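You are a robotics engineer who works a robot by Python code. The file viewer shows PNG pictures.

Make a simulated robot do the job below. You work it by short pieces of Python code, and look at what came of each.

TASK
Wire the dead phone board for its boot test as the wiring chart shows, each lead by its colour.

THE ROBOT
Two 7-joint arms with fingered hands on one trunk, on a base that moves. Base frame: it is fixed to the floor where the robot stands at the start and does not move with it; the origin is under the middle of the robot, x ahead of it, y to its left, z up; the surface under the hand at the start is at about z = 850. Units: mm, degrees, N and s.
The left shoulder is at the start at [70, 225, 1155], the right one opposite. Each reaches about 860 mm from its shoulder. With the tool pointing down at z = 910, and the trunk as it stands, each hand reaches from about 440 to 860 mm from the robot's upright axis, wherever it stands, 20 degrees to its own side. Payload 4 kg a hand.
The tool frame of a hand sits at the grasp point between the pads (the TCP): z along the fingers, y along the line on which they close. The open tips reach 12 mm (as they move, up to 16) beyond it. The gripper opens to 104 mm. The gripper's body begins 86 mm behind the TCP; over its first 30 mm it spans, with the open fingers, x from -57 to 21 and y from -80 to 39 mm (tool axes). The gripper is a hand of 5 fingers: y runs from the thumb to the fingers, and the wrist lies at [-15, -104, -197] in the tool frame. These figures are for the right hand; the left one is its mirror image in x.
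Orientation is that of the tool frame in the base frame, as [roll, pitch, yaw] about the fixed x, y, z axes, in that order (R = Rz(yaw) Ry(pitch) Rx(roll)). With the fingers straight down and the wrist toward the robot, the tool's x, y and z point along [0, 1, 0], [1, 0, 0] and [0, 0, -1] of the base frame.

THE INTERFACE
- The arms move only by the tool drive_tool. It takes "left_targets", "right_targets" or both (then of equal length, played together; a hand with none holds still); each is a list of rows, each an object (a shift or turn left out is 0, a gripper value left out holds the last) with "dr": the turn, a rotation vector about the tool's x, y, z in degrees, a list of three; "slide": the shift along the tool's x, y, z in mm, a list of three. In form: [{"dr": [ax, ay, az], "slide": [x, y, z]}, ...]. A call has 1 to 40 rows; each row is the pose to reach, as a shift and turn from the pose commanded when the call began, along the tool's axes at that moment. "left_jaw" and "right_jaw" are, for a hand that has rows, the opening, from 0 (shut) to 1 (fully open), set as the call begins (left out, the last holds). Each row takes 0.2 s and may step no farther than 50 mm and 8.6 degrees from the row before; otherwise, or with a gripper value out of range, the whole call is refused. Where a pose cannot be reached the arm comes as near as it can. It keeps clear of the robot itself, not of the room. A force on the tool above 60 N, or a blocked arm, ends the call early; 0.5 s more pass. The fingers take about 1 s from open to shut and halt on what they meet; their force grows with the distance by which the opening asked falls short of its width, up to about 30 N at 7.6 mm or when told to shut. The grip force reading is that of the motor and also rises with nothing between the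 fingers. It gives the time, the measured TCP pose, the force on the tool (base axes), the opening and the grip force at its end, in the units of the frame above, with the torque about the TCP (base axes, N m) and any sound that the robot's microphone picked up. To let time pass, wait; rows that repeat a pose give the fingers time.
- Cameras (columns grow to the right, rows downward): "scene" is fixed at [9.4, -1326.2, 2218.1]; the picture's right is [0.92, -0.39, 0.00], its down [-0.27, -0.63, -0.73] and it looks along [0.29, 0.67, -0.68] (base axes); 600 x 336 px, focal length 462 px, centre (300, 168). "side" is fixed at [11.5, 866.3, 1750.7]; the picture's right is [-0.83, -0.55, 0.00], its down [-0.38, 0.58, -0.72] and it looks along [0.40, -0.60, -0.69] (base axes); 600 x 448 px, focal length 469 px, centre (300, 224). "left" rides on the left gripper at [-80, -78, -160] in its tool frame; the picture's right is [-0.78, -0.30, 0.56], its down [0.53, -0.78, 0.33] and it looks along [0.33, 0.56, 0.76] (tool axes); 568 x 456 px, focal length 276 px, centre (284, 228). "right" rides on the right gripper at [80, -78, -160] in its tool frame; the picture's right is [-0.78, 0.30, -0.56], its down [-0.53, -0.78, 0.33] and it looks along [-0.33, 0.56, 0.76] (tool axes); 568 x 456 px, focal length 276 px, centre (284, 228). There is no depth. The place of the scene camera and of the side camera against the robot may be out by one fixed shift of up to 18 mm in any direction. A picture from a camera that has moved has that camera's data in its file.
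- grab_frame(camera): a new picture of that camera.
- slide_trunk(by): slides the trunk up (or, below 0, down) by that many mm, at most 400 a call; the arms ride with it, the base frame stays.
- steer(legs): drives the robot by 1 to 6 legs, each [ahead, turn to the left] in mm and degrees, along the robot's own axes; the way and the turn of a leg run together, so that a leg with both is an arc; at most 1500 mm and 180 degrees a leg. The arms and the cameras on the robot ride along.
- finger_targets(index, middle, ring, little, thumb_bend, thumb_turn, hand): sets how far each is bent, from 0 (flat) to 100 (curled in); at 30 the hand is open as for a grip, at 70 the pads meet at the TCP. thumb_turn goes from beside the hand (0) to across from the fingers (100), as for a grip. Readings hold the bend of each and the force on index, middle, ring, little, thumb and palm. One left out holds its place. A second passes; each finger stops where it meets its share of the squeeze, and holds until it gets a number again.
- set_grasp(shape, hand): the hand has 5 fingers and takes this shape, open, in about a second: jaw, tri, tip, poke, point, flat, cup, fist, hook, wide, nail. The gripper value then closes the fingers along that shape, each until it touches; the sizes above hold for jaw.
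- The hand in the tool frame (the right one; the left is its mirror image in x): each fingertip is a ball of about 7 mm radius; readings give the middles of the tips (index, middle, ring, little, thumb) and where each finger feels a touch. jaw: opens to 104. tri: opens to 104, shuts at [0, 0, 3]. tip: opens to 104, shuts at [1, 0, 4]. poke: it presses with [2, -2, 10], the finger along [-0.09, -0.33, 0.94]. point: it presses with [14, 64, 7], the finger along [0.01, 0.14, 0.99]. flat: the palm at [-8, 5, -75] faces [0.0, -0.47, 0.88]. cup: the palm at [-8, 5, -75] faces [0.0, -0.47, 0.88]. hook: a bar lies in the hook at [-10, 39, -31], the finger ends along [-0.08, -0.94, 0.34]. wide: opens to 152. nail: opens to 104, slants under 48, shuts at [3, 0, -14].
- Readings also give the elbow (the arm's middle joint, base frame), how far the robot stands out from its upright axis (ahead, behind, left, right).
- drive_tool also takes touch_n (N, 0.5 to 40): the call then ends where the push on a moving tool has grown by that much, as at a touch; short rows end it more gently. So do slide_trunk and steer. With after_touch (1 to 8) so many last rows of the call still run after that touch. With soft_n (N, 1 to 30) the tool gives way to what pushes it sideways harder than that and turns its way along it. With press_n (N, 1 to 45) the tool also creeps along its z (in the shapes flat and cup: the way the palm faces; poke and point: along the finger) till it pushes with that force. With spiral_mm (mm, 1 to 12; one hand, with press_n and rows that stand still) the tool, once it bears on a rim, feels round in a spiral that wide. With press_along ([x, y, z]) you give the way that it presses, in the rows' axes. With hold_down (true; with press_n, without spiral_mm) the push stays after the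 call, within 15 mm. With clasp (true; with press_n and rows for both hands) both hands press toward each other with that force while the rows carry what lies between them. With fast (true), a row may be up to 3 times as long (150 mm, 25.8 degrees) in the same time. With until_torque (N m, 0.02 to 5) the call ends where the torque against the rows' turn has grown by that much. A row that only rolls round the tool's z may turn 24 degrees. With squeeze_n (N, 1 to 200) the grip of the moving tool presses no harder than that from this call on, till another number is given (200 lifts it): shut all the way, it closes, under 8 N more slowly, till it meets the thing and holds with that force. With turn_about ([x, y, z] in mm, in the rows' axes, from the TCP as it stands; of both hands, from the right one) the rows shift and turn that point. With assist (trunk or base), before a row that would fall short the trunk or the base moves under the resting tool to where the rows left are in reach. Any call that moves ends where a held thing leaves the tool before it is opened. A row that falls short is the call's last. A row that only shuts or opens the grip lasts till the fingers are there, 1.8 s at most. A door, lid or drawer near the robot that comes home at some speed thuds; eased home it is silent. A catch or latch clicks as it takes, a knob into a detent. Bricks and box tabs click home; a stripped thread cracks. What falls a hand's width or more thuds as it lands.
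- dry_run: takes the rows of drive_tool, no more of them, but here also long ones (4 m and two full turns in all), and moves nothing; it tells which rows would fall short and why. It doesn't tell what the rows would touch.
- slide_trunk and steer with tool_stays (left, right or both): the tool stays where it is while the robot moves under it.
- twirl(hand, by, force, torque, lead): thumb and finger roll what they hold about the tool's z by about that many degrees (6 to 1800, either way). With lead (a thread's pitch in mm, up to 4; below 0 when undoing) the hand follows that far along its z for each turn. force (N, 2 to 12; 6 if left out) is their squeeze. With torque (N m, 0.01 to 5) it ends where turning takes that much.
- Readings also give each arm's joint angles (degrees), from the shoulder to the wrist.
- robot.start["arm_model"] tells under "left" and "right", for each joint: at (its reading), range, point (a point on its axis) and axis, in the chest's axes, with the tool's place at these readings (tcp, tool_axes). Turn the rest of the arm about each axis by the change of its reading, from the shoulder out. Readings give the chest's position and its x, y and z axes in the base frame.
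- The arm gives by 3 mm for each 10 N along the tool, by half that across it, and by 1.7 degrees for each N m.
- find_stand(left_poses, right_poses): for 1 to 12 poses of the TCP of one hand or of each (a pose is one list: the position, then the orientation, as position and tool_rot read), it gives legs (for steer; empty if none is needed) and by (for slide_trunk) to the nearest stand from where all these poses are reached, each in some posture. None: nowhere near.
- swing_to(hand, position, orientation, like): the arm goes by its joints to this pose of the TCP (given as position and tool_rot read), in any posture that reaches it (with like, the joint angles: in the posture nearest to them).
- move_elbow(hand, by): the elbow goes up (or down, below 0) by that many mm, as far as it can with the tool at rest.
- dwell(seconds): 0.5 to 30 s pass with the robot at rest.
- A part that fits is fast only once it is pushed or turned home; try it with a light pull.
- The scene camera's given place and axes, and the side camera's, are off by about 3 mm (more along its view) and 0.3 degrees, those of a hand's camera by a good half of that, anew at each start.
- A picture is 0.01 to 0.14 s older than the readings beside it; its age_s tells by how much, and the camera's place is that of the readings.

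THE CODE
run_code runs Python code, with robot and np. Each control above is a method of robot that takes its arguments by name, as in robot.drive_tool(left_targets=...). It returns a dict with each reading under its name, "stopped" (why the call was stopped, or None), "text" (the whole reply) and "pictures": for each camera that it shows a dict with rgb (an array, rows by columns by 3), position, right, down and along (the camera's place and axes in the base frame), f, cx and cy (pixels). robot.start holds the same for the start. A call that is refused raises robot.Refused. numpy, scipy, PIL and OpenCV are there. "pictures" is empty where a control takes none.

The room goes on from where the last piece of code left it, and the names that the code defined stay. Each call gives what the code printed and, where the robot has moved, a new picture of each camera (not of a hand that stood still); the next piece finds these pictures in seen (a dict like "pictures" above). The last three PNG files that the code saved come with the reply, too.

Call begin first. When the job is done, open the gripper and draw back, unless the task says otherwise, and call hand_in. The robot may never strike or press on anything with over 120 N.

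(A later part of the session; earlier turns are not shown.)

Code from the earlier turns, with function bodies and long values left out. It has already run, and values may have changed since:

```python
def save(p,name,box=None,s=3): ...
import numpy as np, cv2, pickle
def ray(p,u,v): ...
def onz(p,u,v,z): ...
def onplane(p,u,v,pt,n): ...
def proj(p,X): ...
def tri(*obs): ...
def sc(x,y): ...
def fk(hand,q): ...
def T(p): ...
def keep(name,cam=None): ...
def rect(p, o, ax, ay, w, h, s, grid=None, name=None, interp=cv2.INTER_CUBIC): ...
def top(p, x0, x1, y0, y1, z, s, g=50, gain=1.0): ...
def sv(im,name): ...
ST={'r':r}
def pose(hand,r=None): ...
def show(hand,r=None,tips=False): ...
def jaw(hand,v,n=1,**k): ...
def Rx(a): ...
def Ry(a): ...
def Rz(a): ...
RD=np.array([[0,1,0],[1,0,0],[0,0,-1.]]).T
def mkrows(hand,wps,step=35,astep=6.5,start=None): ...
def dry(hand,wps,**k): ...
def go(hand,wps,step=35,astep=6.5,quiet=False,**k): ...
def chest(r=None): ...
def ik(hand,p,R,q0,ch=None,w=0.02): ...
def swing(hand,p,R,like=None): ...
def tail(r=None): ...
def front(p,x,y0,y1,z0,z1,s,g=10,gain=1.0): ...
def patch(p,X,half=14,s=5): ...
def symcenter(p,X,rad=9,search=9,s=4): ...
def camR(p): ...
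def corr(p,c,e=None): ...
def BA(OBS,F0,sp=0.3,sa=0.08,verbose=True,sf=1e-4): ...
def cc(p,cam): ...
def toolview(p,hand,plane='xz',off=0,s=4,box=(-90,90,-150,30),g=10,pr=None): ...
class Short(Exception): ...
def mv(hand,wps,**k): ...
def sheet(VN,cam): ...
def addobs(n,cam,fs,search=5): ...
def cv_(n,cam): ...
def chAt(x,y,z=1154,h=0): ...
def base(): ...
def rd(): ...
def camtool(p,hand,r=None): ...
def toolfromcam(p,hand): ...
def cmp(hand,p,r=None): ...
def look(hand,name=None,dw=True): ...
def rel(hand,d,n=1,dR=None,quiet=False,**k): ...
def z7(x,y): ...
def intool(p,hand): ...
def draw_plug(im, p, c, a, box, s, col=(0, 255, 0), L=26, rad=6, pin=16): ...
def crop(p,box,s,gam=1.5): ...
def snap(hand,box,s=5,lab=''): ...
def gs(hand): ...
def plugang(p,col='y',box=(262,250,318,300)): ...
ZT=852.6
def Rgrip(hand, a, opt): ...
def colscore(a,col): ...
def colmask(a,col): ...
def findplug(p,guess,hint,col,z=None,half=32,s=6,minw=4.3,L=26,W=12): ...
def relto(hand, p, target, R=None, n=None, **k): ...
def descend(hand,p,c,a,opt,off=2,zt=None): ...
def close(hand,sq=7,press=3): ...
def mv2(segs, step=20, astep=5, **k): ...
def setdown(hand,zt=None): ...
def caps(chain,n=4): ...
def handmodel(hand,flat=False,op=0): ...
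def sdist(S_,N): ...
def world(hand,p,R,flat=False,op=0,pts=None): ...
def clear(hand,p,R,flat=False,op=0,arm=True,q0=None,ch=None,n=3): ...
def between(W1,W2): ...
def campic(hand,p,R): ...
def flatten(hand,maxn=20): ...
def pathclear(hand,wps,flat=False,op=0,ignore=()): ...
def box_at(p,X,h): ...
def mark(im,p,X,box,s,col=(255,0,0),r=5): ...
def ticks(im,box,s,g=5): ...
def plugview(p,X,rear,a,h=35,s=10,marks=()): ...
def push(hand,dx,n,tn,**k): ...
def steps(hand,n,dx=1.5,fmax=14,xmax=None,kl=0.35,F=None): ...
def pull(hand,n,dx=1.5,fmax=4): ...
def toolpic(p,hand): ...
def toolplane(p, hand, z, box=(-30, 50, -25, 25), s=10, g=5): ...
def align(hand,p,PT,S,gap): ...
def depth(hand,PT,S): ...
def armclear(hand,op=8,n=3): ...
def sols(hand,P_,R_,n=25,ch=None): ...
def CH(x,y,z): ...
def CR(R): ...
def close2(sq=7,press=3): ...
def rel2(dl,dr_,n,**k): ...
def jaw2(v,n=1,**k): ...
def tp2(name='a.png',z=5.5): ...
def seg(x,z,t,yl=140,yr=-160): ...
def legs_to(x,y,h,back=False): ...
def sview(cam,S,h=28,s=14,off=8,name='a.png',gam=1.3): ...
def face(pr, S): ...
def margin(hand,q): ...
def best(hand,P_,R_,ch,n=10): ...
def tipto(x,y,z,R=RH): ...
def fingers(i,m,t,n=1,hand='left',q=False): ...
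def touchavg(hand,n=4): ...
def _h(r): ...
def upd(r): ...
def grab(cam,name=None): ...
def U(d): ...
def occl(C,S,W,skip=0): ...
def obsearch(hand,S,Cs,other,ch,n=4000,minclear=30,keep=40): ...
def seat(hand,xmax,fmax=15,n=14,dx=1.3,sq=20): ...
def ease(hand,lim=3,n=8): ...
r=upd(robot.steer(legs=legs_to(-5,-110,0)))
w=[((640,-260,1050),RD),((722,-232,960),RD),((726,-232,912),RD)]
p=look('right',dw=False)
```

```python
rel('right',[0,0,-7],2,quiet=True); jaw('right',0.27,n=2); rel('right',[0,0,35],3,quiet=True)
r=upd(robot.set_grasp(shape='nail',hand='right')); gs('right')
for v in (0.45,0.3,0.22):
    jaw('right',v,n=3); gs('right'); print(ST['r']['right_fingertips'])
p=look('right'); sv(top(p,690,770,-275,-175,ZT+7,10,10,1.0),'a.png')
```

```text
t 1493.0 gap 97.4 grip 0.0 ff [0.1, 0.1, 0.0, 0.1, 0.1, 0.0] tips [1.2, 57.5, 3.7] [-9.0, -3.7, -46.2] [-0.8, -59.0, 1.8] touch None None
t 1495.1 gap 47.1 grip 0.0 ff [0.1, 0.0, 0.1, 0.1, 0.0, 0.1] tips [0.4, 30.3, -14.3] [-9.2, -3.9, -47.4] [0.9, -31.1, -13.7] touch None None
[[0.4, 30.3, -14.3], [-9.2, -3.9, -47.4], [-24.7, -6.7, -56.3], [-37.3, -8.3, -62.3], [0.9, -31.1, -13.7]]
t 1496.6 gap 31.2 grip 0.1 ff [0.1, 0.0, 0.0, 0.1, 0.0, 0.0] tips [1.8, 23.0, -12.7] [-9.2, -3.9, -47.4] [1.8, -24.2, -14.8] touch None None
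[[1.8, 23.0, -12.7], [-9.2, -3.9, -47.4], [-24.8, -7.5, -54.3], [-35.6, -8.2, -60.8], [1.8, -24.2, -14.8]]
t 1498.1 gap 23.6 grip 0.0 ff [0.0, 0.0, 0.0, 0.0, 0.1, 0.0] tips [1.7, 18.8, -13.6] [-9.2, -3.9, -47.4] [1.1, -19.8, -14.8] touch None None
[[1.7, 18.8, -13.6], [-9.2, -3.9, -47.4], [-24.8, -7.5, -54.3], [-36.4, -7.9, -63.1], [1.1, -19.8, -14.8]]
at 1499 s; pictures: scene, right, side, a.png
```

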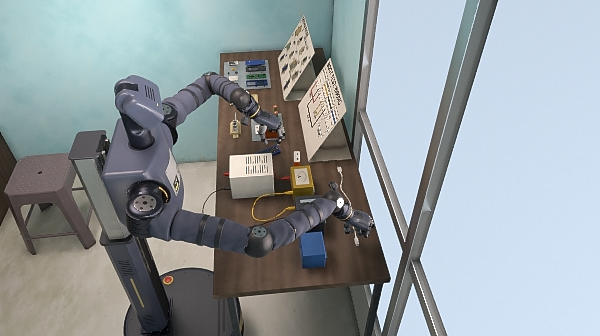

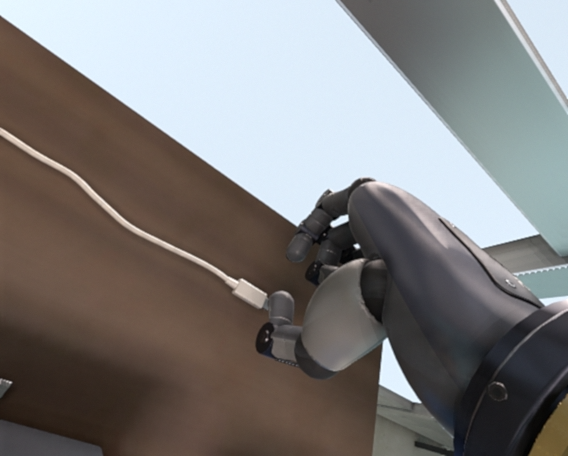

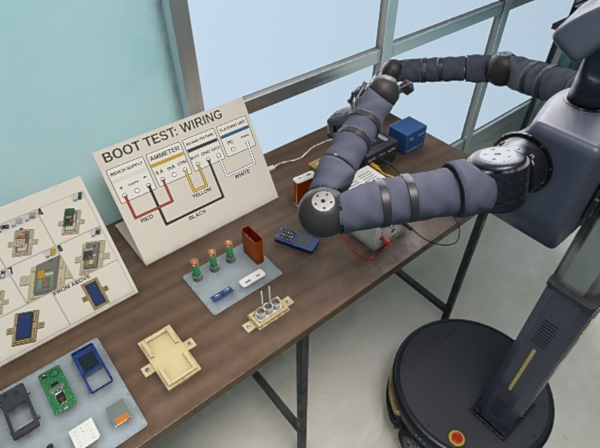

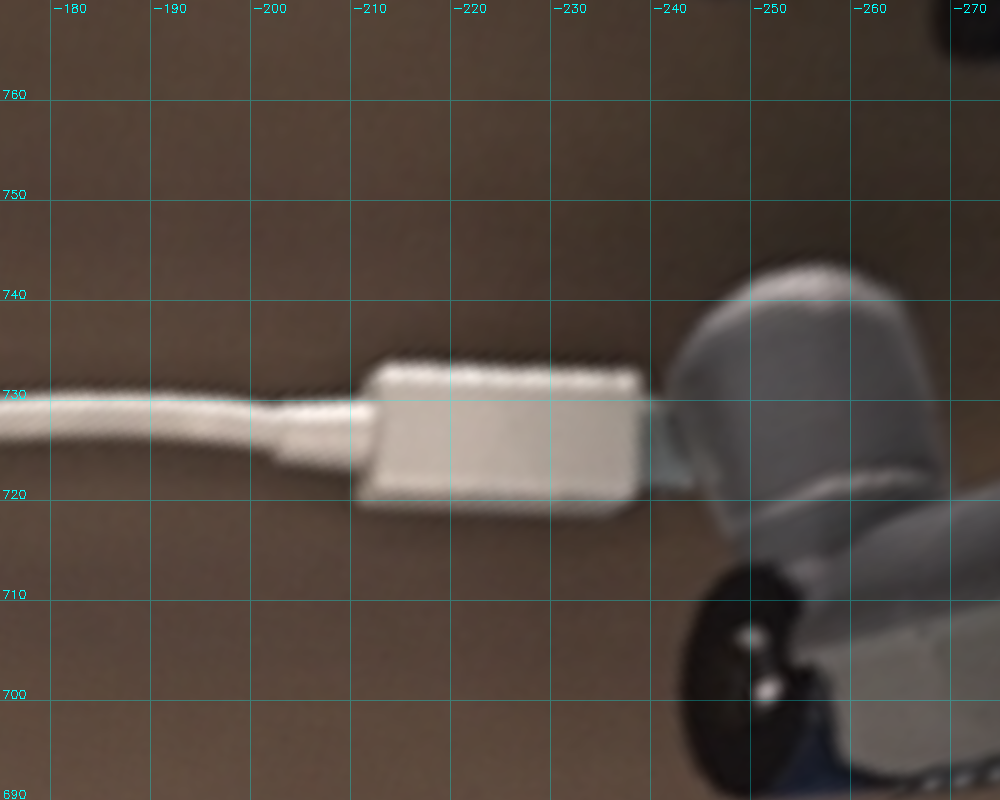

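```python
def naildown(hand,p,c,a,opt,off=0,zt=None):
    zt=ZT if zt is None else zt
    R=Rgrip(hand,a,opt); t=np.array(ST['r'][hand+'_fingertips']); m=(t[0]+t[4])/2
    g=np.array([*(c-off*a),0])-R@np.array([m[0],m[1],0])
    relto(hand,p,[g[0],g[1],zt+14],R)
    p=look(hand); relto(hand,p,[g[0],g[1],zt+3],R,n=2)
    r=rel(hand,[0,0,-14],10,touch_n=2.0,quiet=True); print('target',g[:2],'at',pose(hand)[0]); gs(hand)
naildown('right',p,np.array([727.0,-225.5]),U(-92),'B',off=1.0)
p=look('right'); zt_=p['tool'][0][2]-(ZT+7); print(p['tool'][0],zt_)
sv(toolplane(p,'right',zt_,(-35,40,-25,30),10),'a.png')
```

```text
target [ 727.49 -225.92] at [ 727.38 -224.55  843.  ]
t 1504.1 gap 23.9 grip 0.0 ff [1.4, 0.0, 0.0, 0.1, 0.0, 0.1] tips [3.3, 19.6, -13.7] [-9.2, -3.9, -47.4] [1.1, -19.8, -14.8] touch [[6.6, 14.6, -7.3], None, None, None, None] stopped in row 10 (right hand): the force on the tool changed by as much as was asked; the commanded pose now lies on the row's line, as far along as the tool got
[ 728.08 -224.44  843.37] -16.234977247887514
at 1505 s; pictures: scene, right, side, a.png
```

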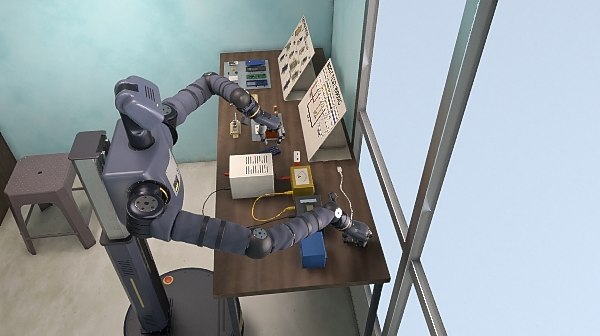

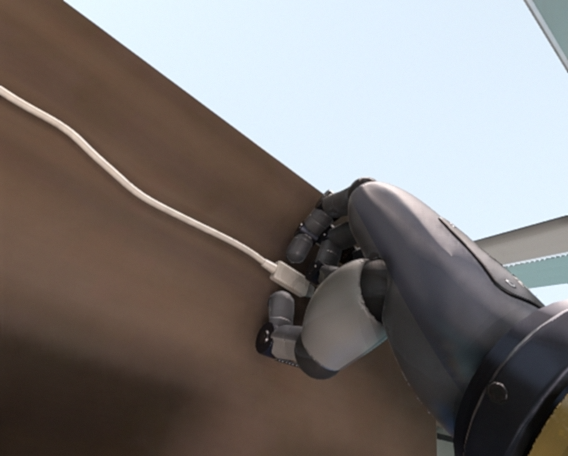

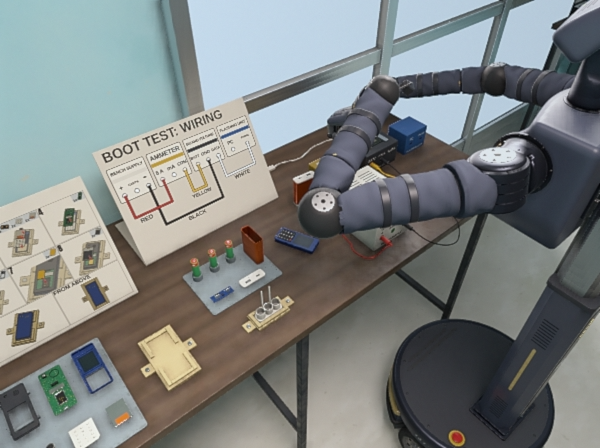

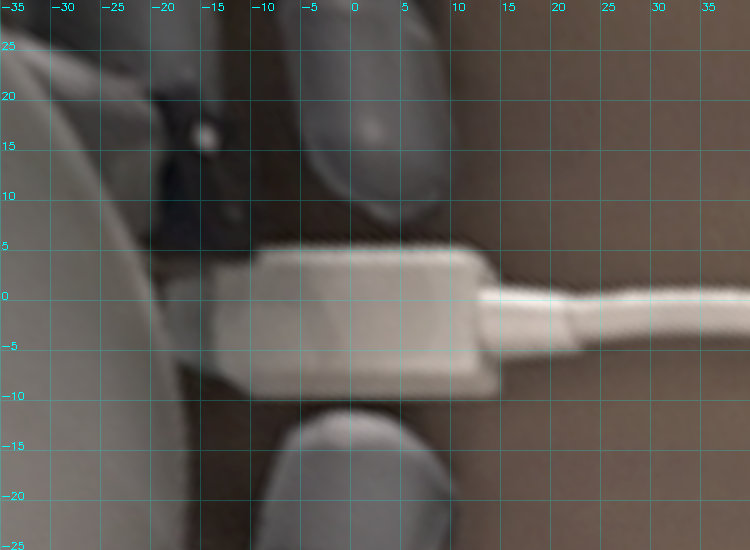

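```python
close('right',5,3); print(pose('right')[0])
p0=look('right',dw=False)
rel('right',[0,0,16],2,quiet=True); gs('right')
p=look('right',dw=False)
sv(np.vstack([toolplane(p0,'right',-16,(-35,40,-20,20),10),toolplane(p,'right',-16,(-35,40,-20,20),10)]),'a.png')
```

```text
t 1507.5 gap 8.6 grip 4.5 ff [5.9, 0.1, 0.1, 0.1, 4.9, 0.0] tips [2.3, 10.1, -14.1] [-9.1, -2.8, -57.5] [2.8, -12.8, -15.9] touch [[2.1, 6.9, -10.6], None, None, None, [1.5, -8.4, -12.0]] None
[ 726.83 -223.47  844.1 ]
t 1508.3 gap 7.5 grip 5.7 ff [4.6, 0.0, 0.0, 0.0, 4.6, 0.0] tips [4.0, 9.2, -12.3] [-9.1, -2.8, -57.5] [2.5, -13.1, -14.9] touch [[0.7, 5.3, -10.1], None, None, None, [2.3, -8.5, -11.8]] None
at 1508 s; pictures: scene, right, side, a.png
```

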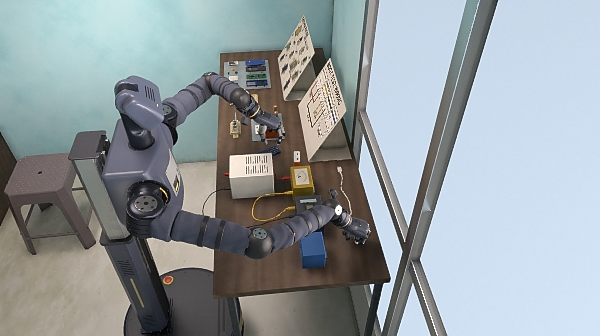

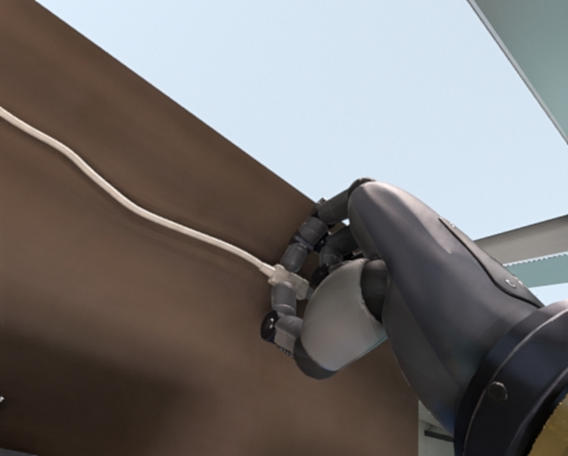

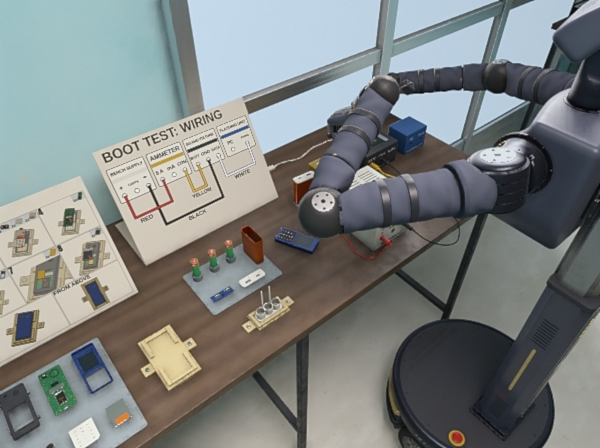

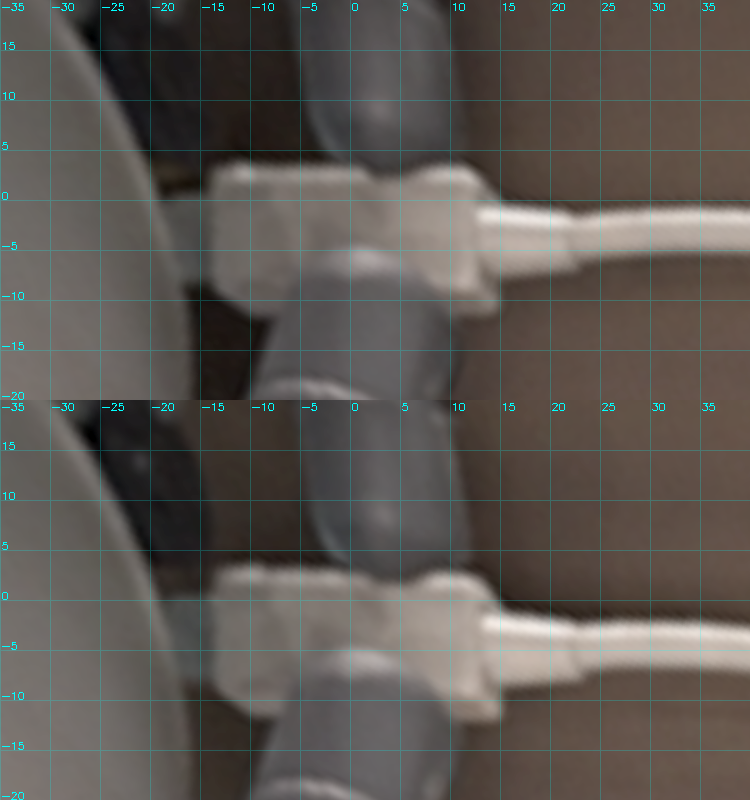

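```python
rel('right',[0,-90,0],6,quiet=True); gs('right')
p0=look('right',dw=False)
upd(robot.dwell(seconds=15)); gs('right')
p=look('right',dw=False)
sv(np.vstack([toolplane(p0,'right',-16,(-35,40,-20,20),10),toolplane(p,'right',-16,(-35,40,-20,20),10)]),'a.png')
```

```text
t 1510.0 gap 7.5 grip 5.0 ff [4.7, 0.1, 0.1, 0.0, 4.6, 0.1] tips [4.0, 9.2, -12.3] [-9.1, -2.8, -57.5] [2.5, -13.1, -14.9] touch [[1.1, 5.7, -10.2], None, None, None, [2.2, -8.2, -12.3]] None
t 1525.0 gap 7.4 grip 5.1 ff [5.0, 0.0, 0.0, 0.0, 4.9, 0.1] tips [4.0, 9.2, -12.3] [-9.1, -2.8, -57.5] [2.5, -13.1, -14.9] touch [[1.0, 4.9, -10.1], None, None, None, [2.7, -8.2, -11.3]] None
at 1525 s; pictures: scene, right, side, a.png
```

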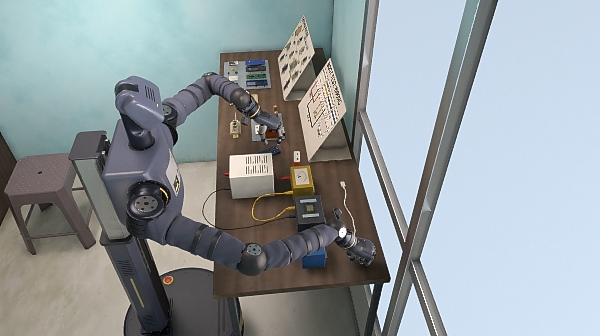

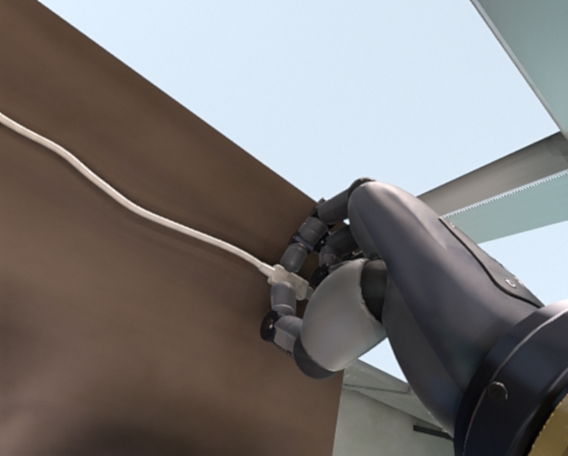

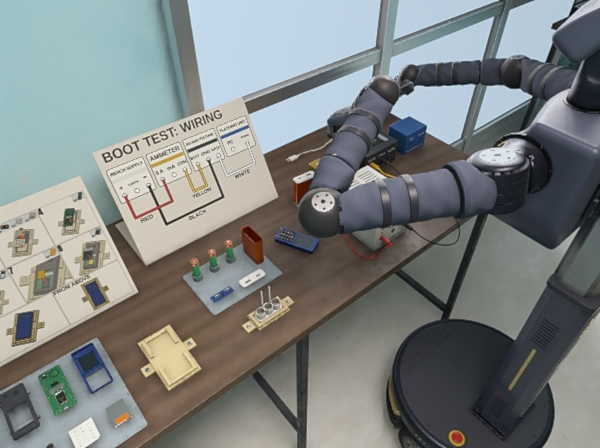

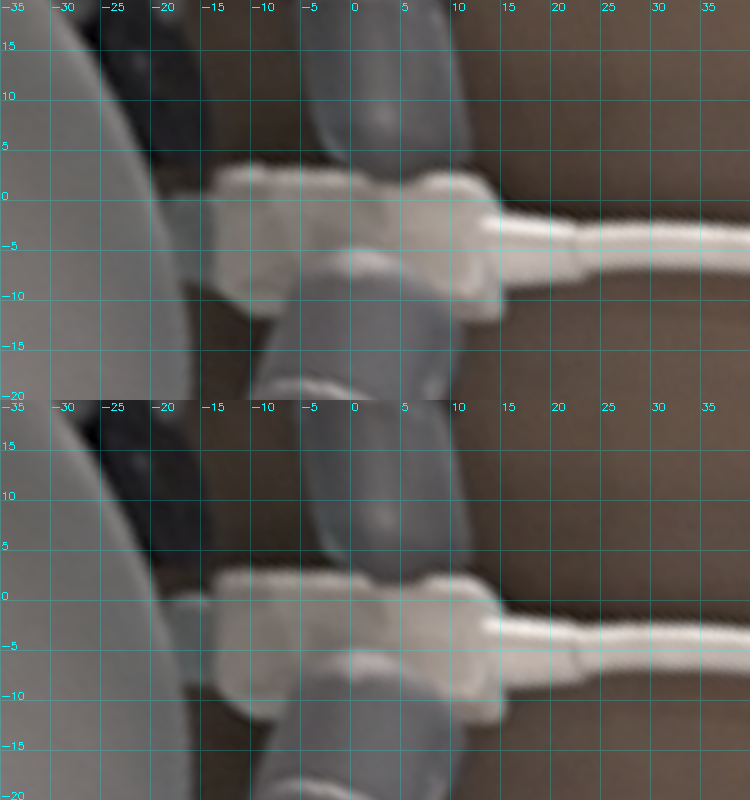

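```python
upd(robot.set_grasp(shape='nail',hand='left')); jaw('left',0.26,n=5); gs('left')
w=[((620,80,1050),RD),((722,74,960),RD),((728,74,895),RD)]
print(pathclear('left',w,op=8)); mv('left',w); print(armclear('left'))
p=look('left'); sv(top(p,690,770,25,125,ZT+8,10,10,1.0),'a.png'); gs('right')
```

```text
t 1528.6 gap 27.2 grip 0.0 ff [0.0, 0.1, 0.0, 0.0, 0.0, 0.0] tips [-2.1, 19.4, -13.5] [9.2, -3.9, -46.9] [-2.2, -21.8, -14.4] touch None None
[(77.8, 'thumb', 'supply'), (65.0, 'middle', 'wall'), (31.4, 'index', 'table')]
left t 1531.6 pos [724.84  74.83 896.2 ] x [-0.0, 1.0, 0.002] z [-0.002, 0.002, -1.0] F [-0.14 -0.57 -0.2 ] gap 27.2 grip 0.0 stop None
   q [69.5, 23.6, -68.9, 59.0, 46.3, -59.6, 36.8] elbow [ 346.09  234.95 1097.4 ]
   err [-3.16  0.83  1.2 ] [0.1 0.1 0. ]
[(32.6, 'index', 'table'), (62.1, 'middle', 'wall'), (64.0, 'index', 'apronB')]
t 1532.1 gap 7.3 grip 4.8 ff [4.4, 0.1, 0.1, 0.0, 4.5, 0.0] tips [4.0, 9.2, -12.3] [-9.1, -2.8, -57.5] [3.3, -13.6, -15.4] touch [[1.0, 4.5, -9.8], None, None, None, [2.6, -8.2, -11.5]] None
at 1532 s; pictures: scene, left, side, a.png
```

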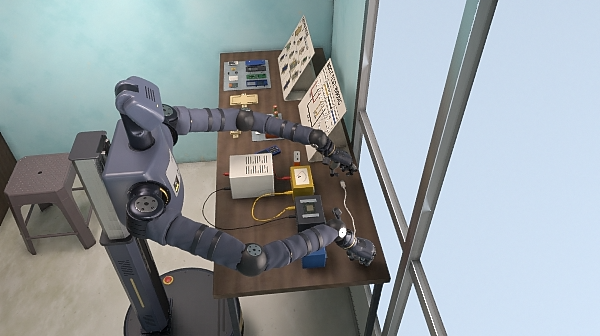

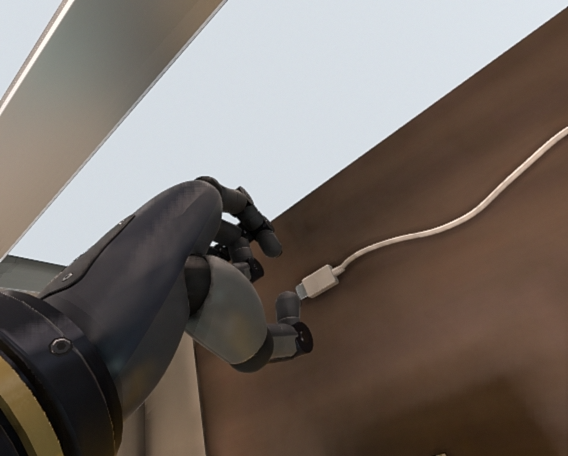

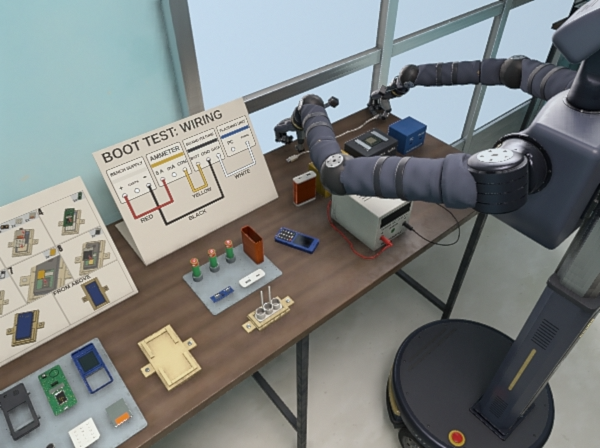

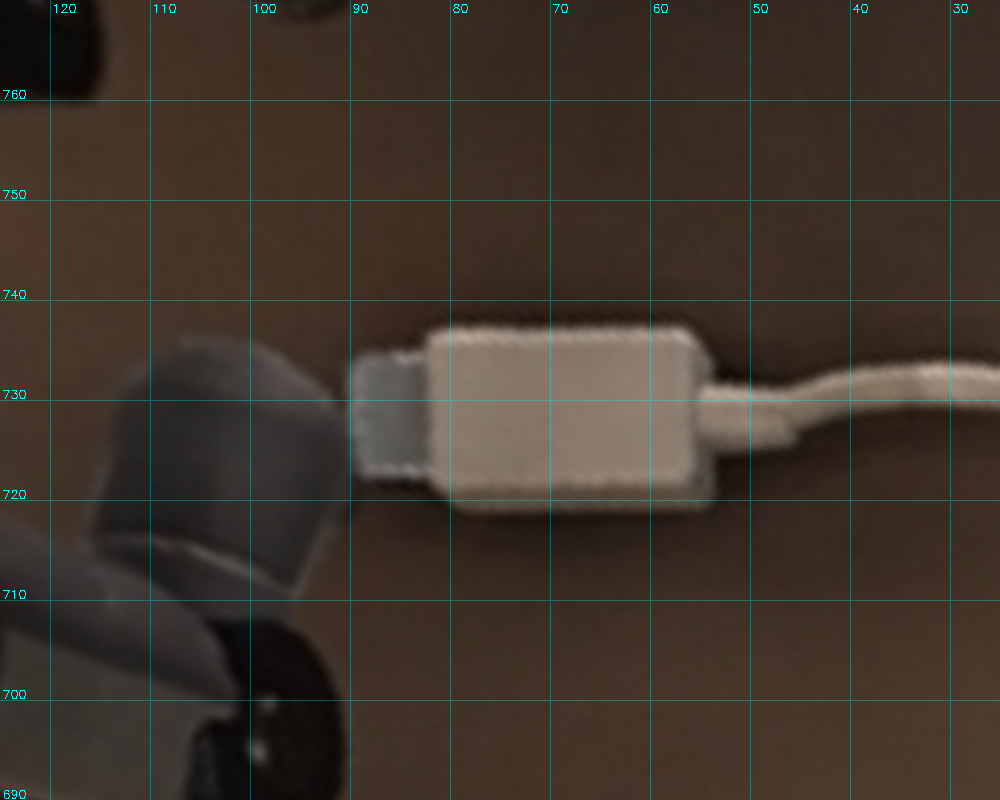

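```python
naildown('left',p,np.array([729.2,68.8]),U(90),'B',off=2.0)
p0=look('left'); print(armclear('left'))
close('left',5,3)
rel('left',[0,0,16],2,quiet=True); gs('left')
p=look('left',dw=False)
sv(np.vstack([toolplane(p0,'left',-17,(-40,35,-20,20),10),toolplane(p,'left',-17,(-40,35,-20,20),10)]),'a.png'); gs('right'); show('left'); show('right')
```

```text
target [730.4   68.95] at [731.04  68.7  843.9 ]
t 1537.3 gap 27.2 grip 0.0 ff [1.4, 0.0, 0.0, 0.1, 0.0, 0.1] tips [-2.1, 19.4, -13.5] [9.2, -3.9, -46.9] [-2.2, -21.8, -14.4] touch [[-5.7, 15.3, -7.3], None, None, None, None] stopped in row 10 (left hand): the force on the tool changed by as much as was asked; the commanded pose now lies on the row's line, as far along as the tool got
[(-19.8, 'index', 'table'), (15.4, 'middle', 'apronB'), (32.5, 'fore', 'supply')]
t 1540.7 gap 11.5 grip 5.2 ff [7.1, 0.1, 0.0, 0.1, 5.8, 0.1] tips [-4.4, 11.2, -13.8] [9.6, -3.5, -57.0] [-3.8, -14.9, -15.2] touch [[-3.4, 9.0, -10.0], None, None, None, [-1.7, -9.2, -13.9]] None
t 1541.5 gap 10.8 grip 5.0 ff [4.5, 0.0, 0.0, 0.1, 4.5, 0.1] tips [-4.1, 11.9, -13.0] [9.6, -3.5, -57.0] [-3.8, -14.9, -15.2] touch [[-3.1, 6.7, -12.0], None, None, None, [-1.8, -9.4, -14.0]] None
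t 1541.5 gap 6.9 grip 4.9 ff [4.4, 0.0, 0.0, 0.1, 4.2, 0.0] tips [3.6, 10.2, -13.0] [-9.1, -2.8, -57.5] [4.6, -14.2, -14.5] touch [[1.7, 3.4, -9.2], None, None, None, [2.6, -8.3, -11.7]] None
left t 1541.5 pos [730.9   69.49 859.2 ] x [0.002, 1.0, 0.0] z [0.002, -0.0, -1.0] F [-0.27  0.54  0.5 ] gap 10.8 grip 5.0 stop None
   q [66.7, 20.3, -68.6, 52.8, 44.4, -54.9, 35.6] elbow [ 344.06  217.24 1082.1 ]
right t 1541.5 pos [ 726.36 -314.42  858.6 ] x [0.037, 0.999, 0.002] z [-0.002, 0.002, -1.0] F [ 0.85 -0.05 -0.7 ] gap 6.9 grip 4.9 stop None
   q [76.2, 27.5, -91.2, 57.2, 57.4, -48.0, 46.0] elbow [ 351.53 -467.51 1127.2 ]
at 1542 s; pictures: scene, left, side, a.png
```

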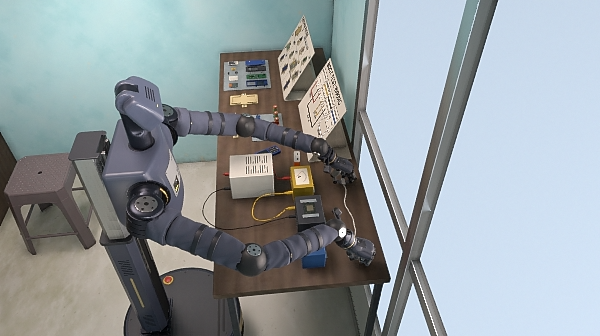

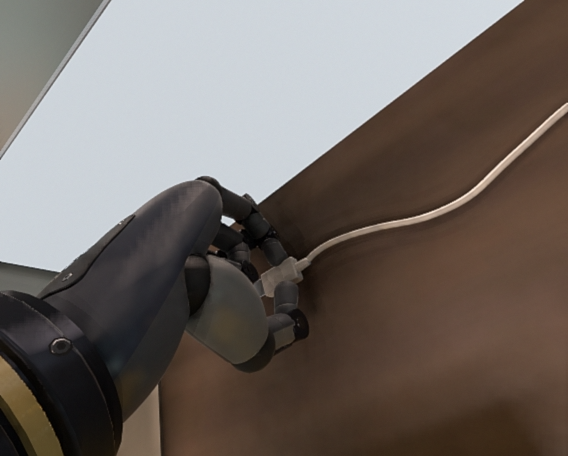

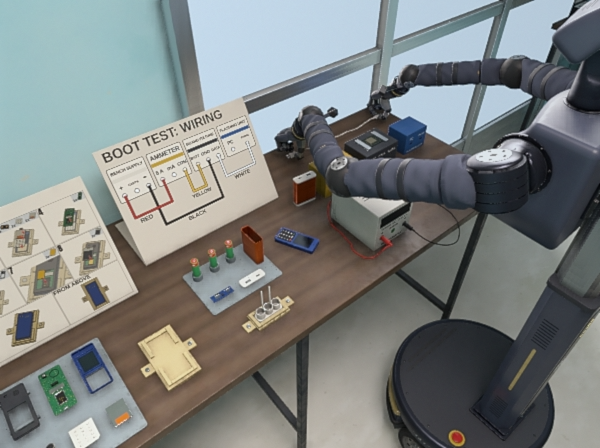

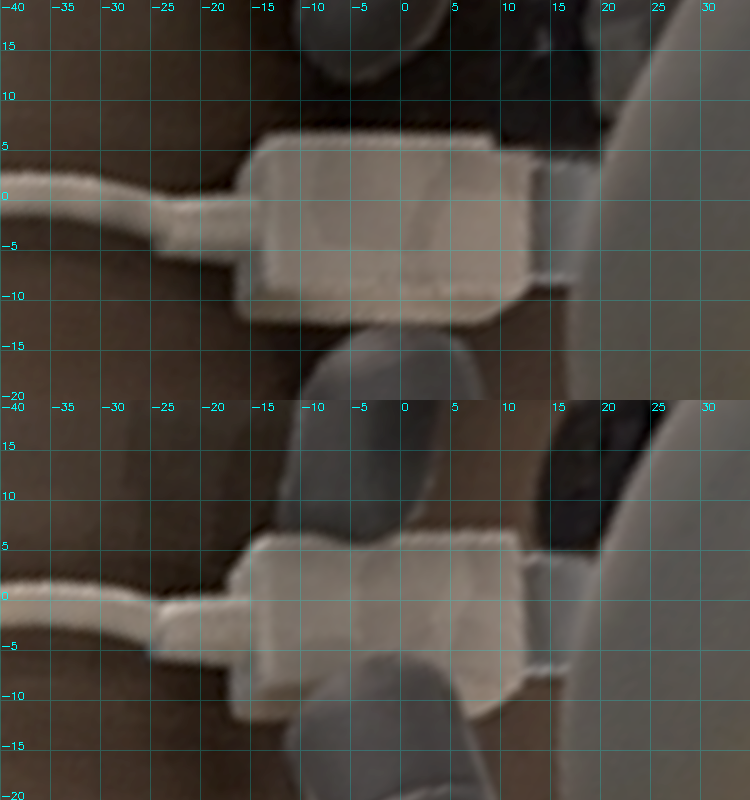

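```python
def naildrop(hand,v=0.22):
    d=pose(hand)[0][2]-(ZT-3)
    if d>2: rel(hand,[0,0,-d],int(np.ceil(d/10)),quiet=True)
    rel(hand,[0,0,-10],8,touch_n=1.5,quiet=True); print('down at',pose(hand)[0]); jaw(hand,v,n=2); gs(hand)
naildrop('right')
p0=look('right',dw=False)
close('right',5,3); rel('right',[0,0,16],2,quiet=True); gs('right')
p=look('right',dw=False)
sv(np.vstack([toolplane(p0,'right',-16,(-35,40,-20,20),10),toolplane(p,'right',-16,(-35,40,-20,20),10)]),'a.png'); gs('left')
```

```text
down at [ 726.4  -313.89  844.3 ]
t 1545.5 gap 23.0 grip 0.1 ff [0.0, 0.0, 0.0, 0.0, 0.0, 0.1] tips [2.4, 18.7, -12.9] [-9.2, -3.0, -47.0] [3.5, -19.3, -15.3] touch None None
t 1548.5 gap 7.0 grip 4.9 ff [5.8, 0.0, 0.0, 0.1, 5.8, 0.1] tips [3.3, 10.2, -13.2] [-8.1, -2.7, -56.9] [2.9, -14.3, -15.4] touch [[2.4, 5.1, -10.5], None, None, None, [1.2, -7.7, -11.4]] None
t 1549.4 gap 6.7 grip 4.8 ff [4.6, 0.0, 0.0, 0.1, 4.6, 0.0] tips [3.3, 10.2, -13.2] [-8.1, -2.7, -56.9] [2.9, -14.3, -15.4] touch [[2.4, 3.5, -9.8], None, None, None, [1.9, -8.1, -10.6]] None
t 1549.4 gap 11.4 grip 5.7 ff [5.1, 0.0, 0.0, 0.2, 5.2, 0.0] tips [-2.5, 12.3, -13.8] [9.6, -3.5, -57.0] [-3.7, -14.5, -15.2] touch [[-2.5, 6.9, -12.1], None, None, None, [-3.7, -8.7, -14.3]] None
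at 1549 s; pictures: scene, side, a.png
```

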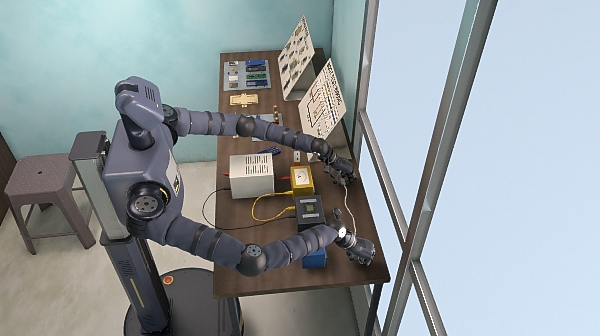

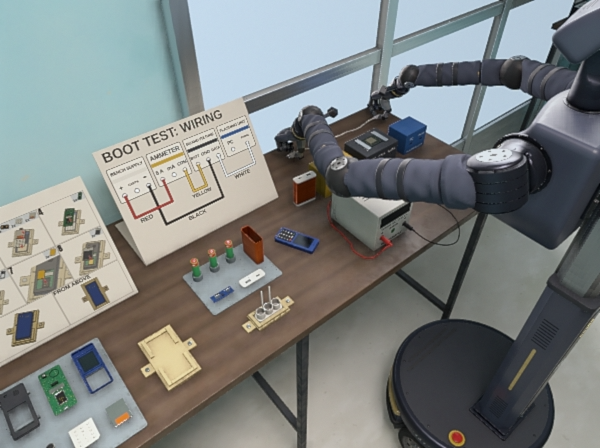

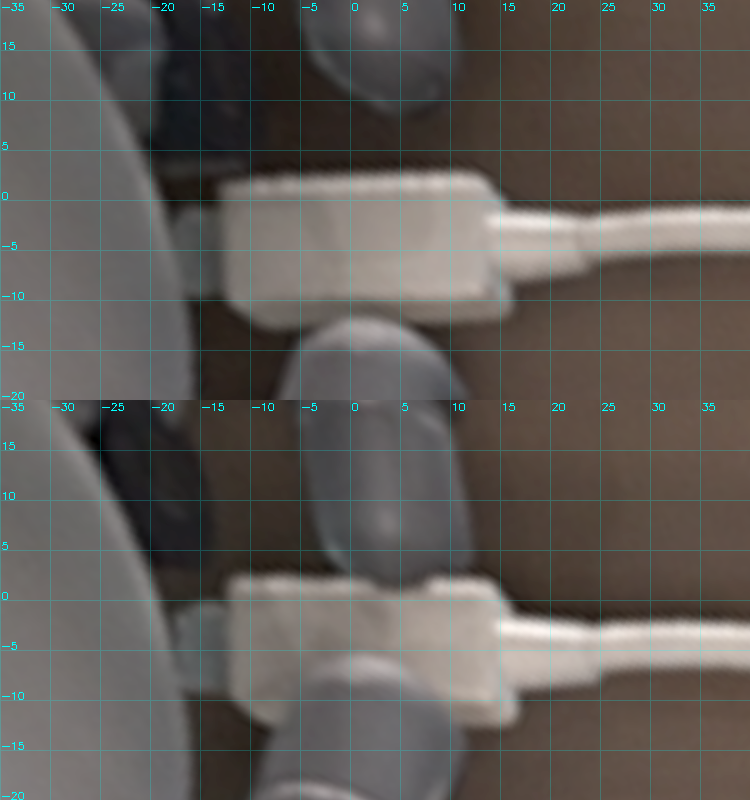

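```python
RL0=pose('left')[1]; RR0=pose('right')[1]
mv2([(((728,58,900),RL0),((727,-308,900),RR0)),(((715,45,1020),RL0),((715,-318,1020),RR0))],step=20); gs('left'); gs('right')
pl=look('left',dw=False); pr=look('right',dw=False)
sv(np.hstack([toolplane(pl,'left',-14,(-45,25,-25,20),7),toolplane(pr,'right',-13,(-25,45,-25,20),7)]),'a.png')
```

```text
left t 1551.8 pos [ 714.18   44.49 1020.3 ] x [0.002, 1.0, 0.002] z [0.002, 0.002, -1.0] F [-0.45 -0.24 -0.3 ] gap 11.4 grip 5.3 stop None
   q [78.7, 22.6, -64.7, 65.8, 48.8, -74.7, 38.1] elbow [ 358.74  228.62 1145.9 ]
right t 1551.8 pos [ 715.29 -316.2  1019.9 ] x [0.037, 0.999, 0.0] z [-0.002, 0.0, -1.0] F [ 0.32 -0.01 -0.4 ] gap 6.7 grip 4.7 stop None
   q [89.7, 32.9, -85.9, 68.2, 64.2, -65.0, 42.6] elbow [ 347.22 -493.68 1199.8 ]
t 1551.8 gap 11.4 grip 5.3 ff [5.2, 0.1, 0.1, 0.1, 5.1, 0.0] tips [-2.5, 12.3, -13.8] [9.6, -3.5, -57.0] [-2.3, -15.2, -14.5] touch [[-1.7, 6.8, -12.8], None, None, None, [-2.6, -9.5, -14.5]] None
t 1551.8 gap 6.7 grip 4.7 ff [4.5, 0.0, 0.0, 0.1, 4.5, 0.0] tips [3.2, 8.6, -12.5] [-8.1, -2.7, -56.9] [2.9, -14.3, -15.4] touch [[1.3, 4.6, -10.5], None, None, None, [1.8, -7.6, -10.7]] None
at 1552 s; pictures: scene, right, left, side, a.png
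```

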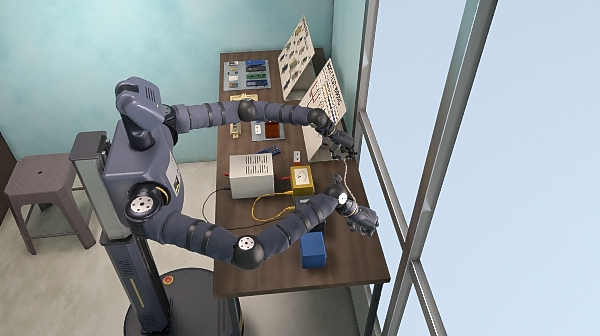

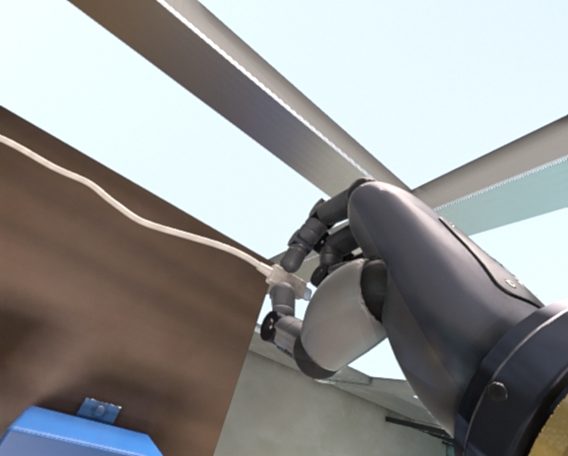

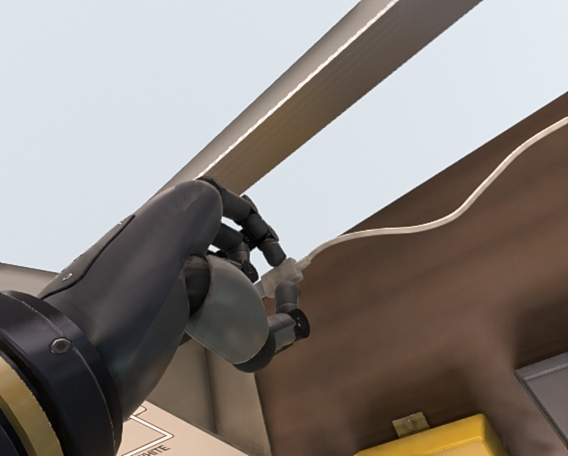

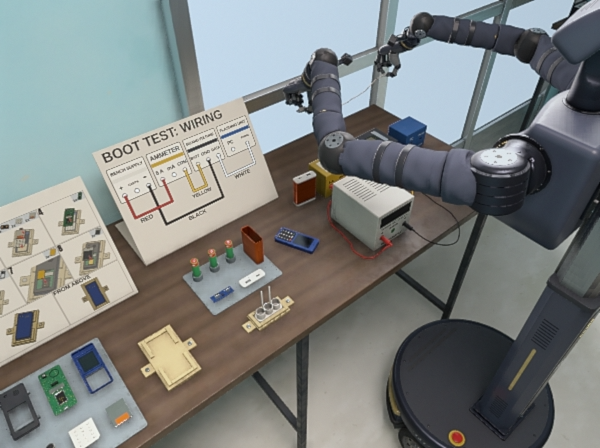

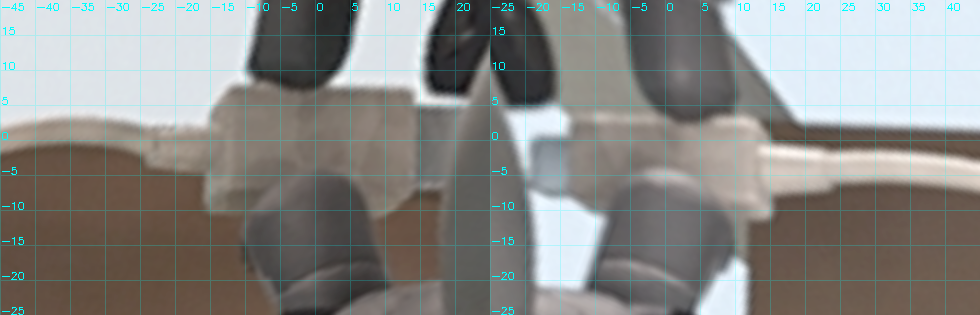

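```python
mv2([(((575,30,1020),RL0),((575,-325,1020),RR0))],step=25)
r=upd(robot.steer(legs=[[-125,0]])); print(base(),r['stopped']); gs('left'); gs('right')
RL0=pose('left')[1]; RR0=pose('right')[1]
mv2([(((360,-70,1015),RL0),((450,-300,1015),Rz(30)@RD)),(((305,-180,990),RL0),((450,-255,990),Rz(60)@RD))],step=22,astep=5); gs('left'); gs('right')
pl=look('left',dw=False); pr=look('right',dw=False)
sv(np.hstack([toolplane(pl,'left',-14,(-45,25,-25,20),7),toolplane(pr,'right',-13,(-25,45,-25,20),7)]),'a.png')
```

```text
left t 1554.4 pos [ 574.44   30.09 1020.  ] x [0.002, 1.0, 0.002] z [0.002, 0.002, -1.0] F [0.82 0.05 0.3 ] gap 11.3 grip 4.4 stop None
   q [72.0, 36.4, -64.3, 105.1, 46.8, -89.0, 58.2] elbow [ 316.51  300.31 1125.3 ]
right t 1554.4 pos [ 575.75 -325.2  1020.4 ] x [0.037, 0.999, 0.002] z [-0.002, 0.002, -1.0] F [0.48 0.46 0.4 ] gap 6.7 grip 4.7 stop None
   q [89.3, 52.3, -86.5, 107.1, 58.5, -73.6, 61.4] elbow [ 276.34 -582.89 1199.8 ]
[-136.7  -111.92    0.6 ] None
t 1556.1 gap 11.3 grip 5.3 ff [6.0, 0.0, 0.1, 0.0, 5.9, 0.0] tips [-2.5, 12.3, -13.8] [9.6, -3.5, -57.0] [-2.3, -15.2, -14.5] touch [[-0.7, 7.3, -10.9], None, None, None, [-2.7, -9.2, -12.9]] None
t 1556.1 gap 6.7 grip 4.9 ff [5.0, 0.0, 0.0, 0.0, 4.8, 0.0] tips [3.2, 8.6, -12.5] [-8.1, -2.7, -56.9] [2.9, -14.3, -15.4] touch [[0.7, 4.8, -9.9], None, None, None, [2.3, -7.5, -10.6]] None
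left t 1559.8 pos [ 306.49 -180.32  989.3 ] x [0.002, 1.0, 0.002] z [0.002, 0.002, -1.0] F [-1.23 -0.07  0.  ] gap 11.3 grip 5.4 stop None
   q [82.4, 7.1, -87.2, 112.1, 46.9, -102.0, 98.4] elbow [ 256.3   139.53 1164.4 ]
right t 1559.8 pos [ 453.02 -255.33  989.7 ] x [-0.866, 0.5, 0.003] z [-0.001, 0.005, -1.0] F [ 0.65  0.94 -0.6 ] gap 6.7 grip 4.8 stop None
   q [82.4, 46.4, -82.5, 90.5, 96.3, -56.5, -19.0] elbow [ 175.37 -556.32 1177.8 ]
t 1559.8 gap 11.3 grip 5.4 ff [5.9, 0.0, 0.0, 0.1, 6.0, 0.0] tips [-2.5, 12.3, -13.8] [9.6, -3.5, -57.0] [-2.3, -15.2, -14.5] touch [[-1.3, 6.9, -11.1], None, None, None, [-1.1, -9.3, -13.4]] None
t 1559.8 gap 6.7 grip 4.8 ff [4.8, 0.0, 0.0, 0.1, 4.8, 0.0] tips [3.2, 8.6, -12.5] [-8.1, -2.7, -56.9] [2.9, -14.3, -15.4] touch [[1.5, 3.9, -9.3], None, None, None, [1.8, -8.4, -11.1]] None
at 1560 s; pictures: scene, right, left, side, a.png
```

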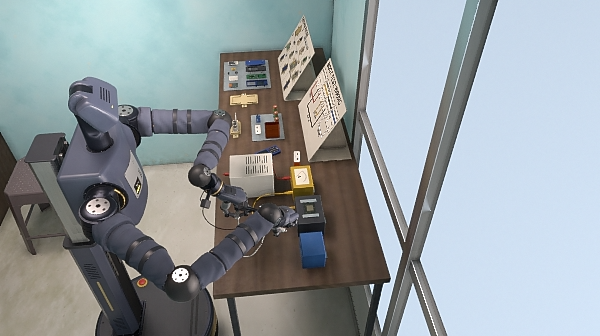

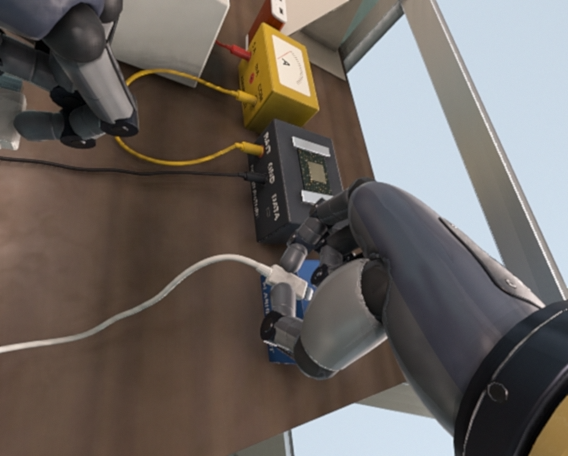

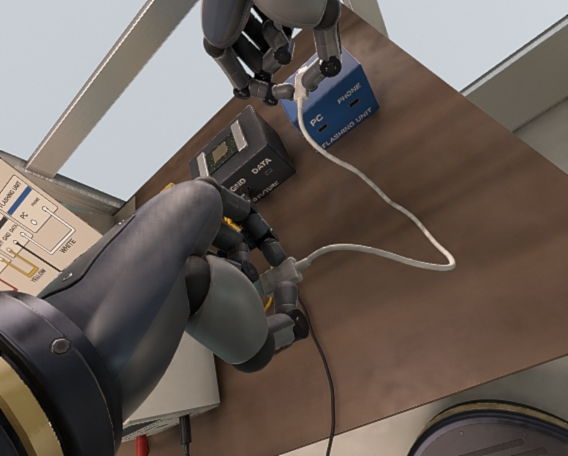

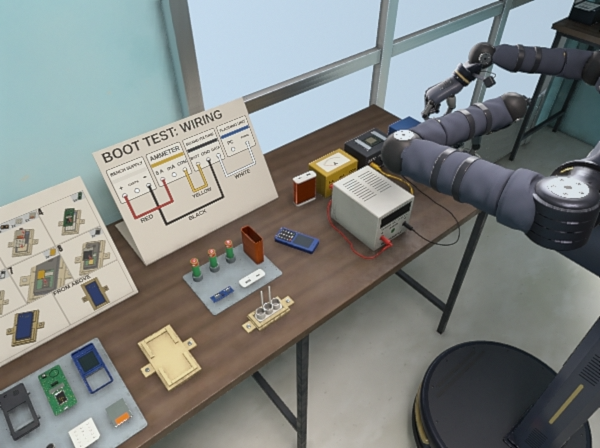

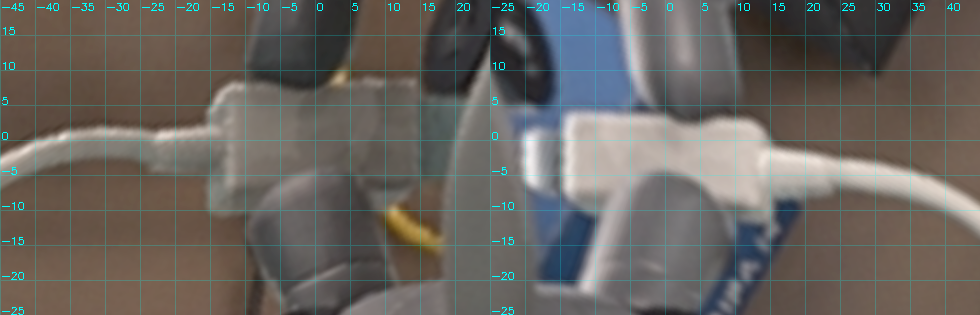

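```python
RL1=Rz(20)@RD; RR1=Rz(88)@RD
mv2([(((280,-185,930),Rz(10)@RD),((450,-225,930),Rz(78)@RD)),(((262,-195,868),RL1),((452,-205,868),RR1))],step=15,astep=5); gs('left'); gs('right')
print(armclear('left'),armclear('right'))
pl=look('left',dw=False); pr=look('right',dw=False)
sv(np.hstack([toolplane(pl,'left',-14,(-45,25,-25,20),7),toolplane(pr,'right',-13,(-25,45,-25,20),7)]),'a.png')
```

```text
left t 1562.3 pos [ 261.62 -195.65  867.7 ] x [-0.34, 0.94, 0.002] z [-0.002, 0.001, -1.0] F [ 0.05 -0.51 -0.9 ] gap 11.4 grip 5.2 stop None
   q [67.9, -2.5, -97.8, 103.6, 36.3, -110.5, 121.9] elbow [ 234.02   82.94 1076.6 ]
right t 1562.3 pos [ 450.19 -205.21  864.6 ] x [-0.999, 0.037, -0.002] z [0.002, -0.004, -1.0] F [-0.32  0.01 -0.5 ] gap 6.7 grip 5.1 stop None
   q [70.5, 31.7, -81.9, 70.3, 106.4, -60.1, -59.4] elbow [ 211.33 -487.51 1109.  ]
t 1562.3 gap 11.4 grip 5.2 ff [5.9, 0.1, 0.1, 0.1, 6.1, 0.0] tips [-2.5, 12.3, -13.8] [9.6, -3.5, -57.0] [-2.5, -14.7, -15.3] touch [[-1.2, 7.3, -11.4], None, None, None, [-0.9, -9.1, -13.2]] None
t 1562.3 gap 6.7 grip 5.1 ff [4.7, 0.1, 0.1, 0.1, 5.0, 0.1] tips [3.2, 8.6, -12.5] [-8.1, -2.7, -56.9] [2.9, -14.3, -15.4] touch [[0.7, 3.4, -10.0], None, None, None, [2.8, -8.4, -10.8]] None
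[(4.1, 'index', 'table'), (31.7, 'middle', 'apron'), (52.0, 'fore', 'supply')] [(0.9, 'index', 'table'), (12.4, 'little', 'fixture'), (23.6, 'little', 'flash')]
at 1562 s; pictures: scene, right, left, side, a.png
```

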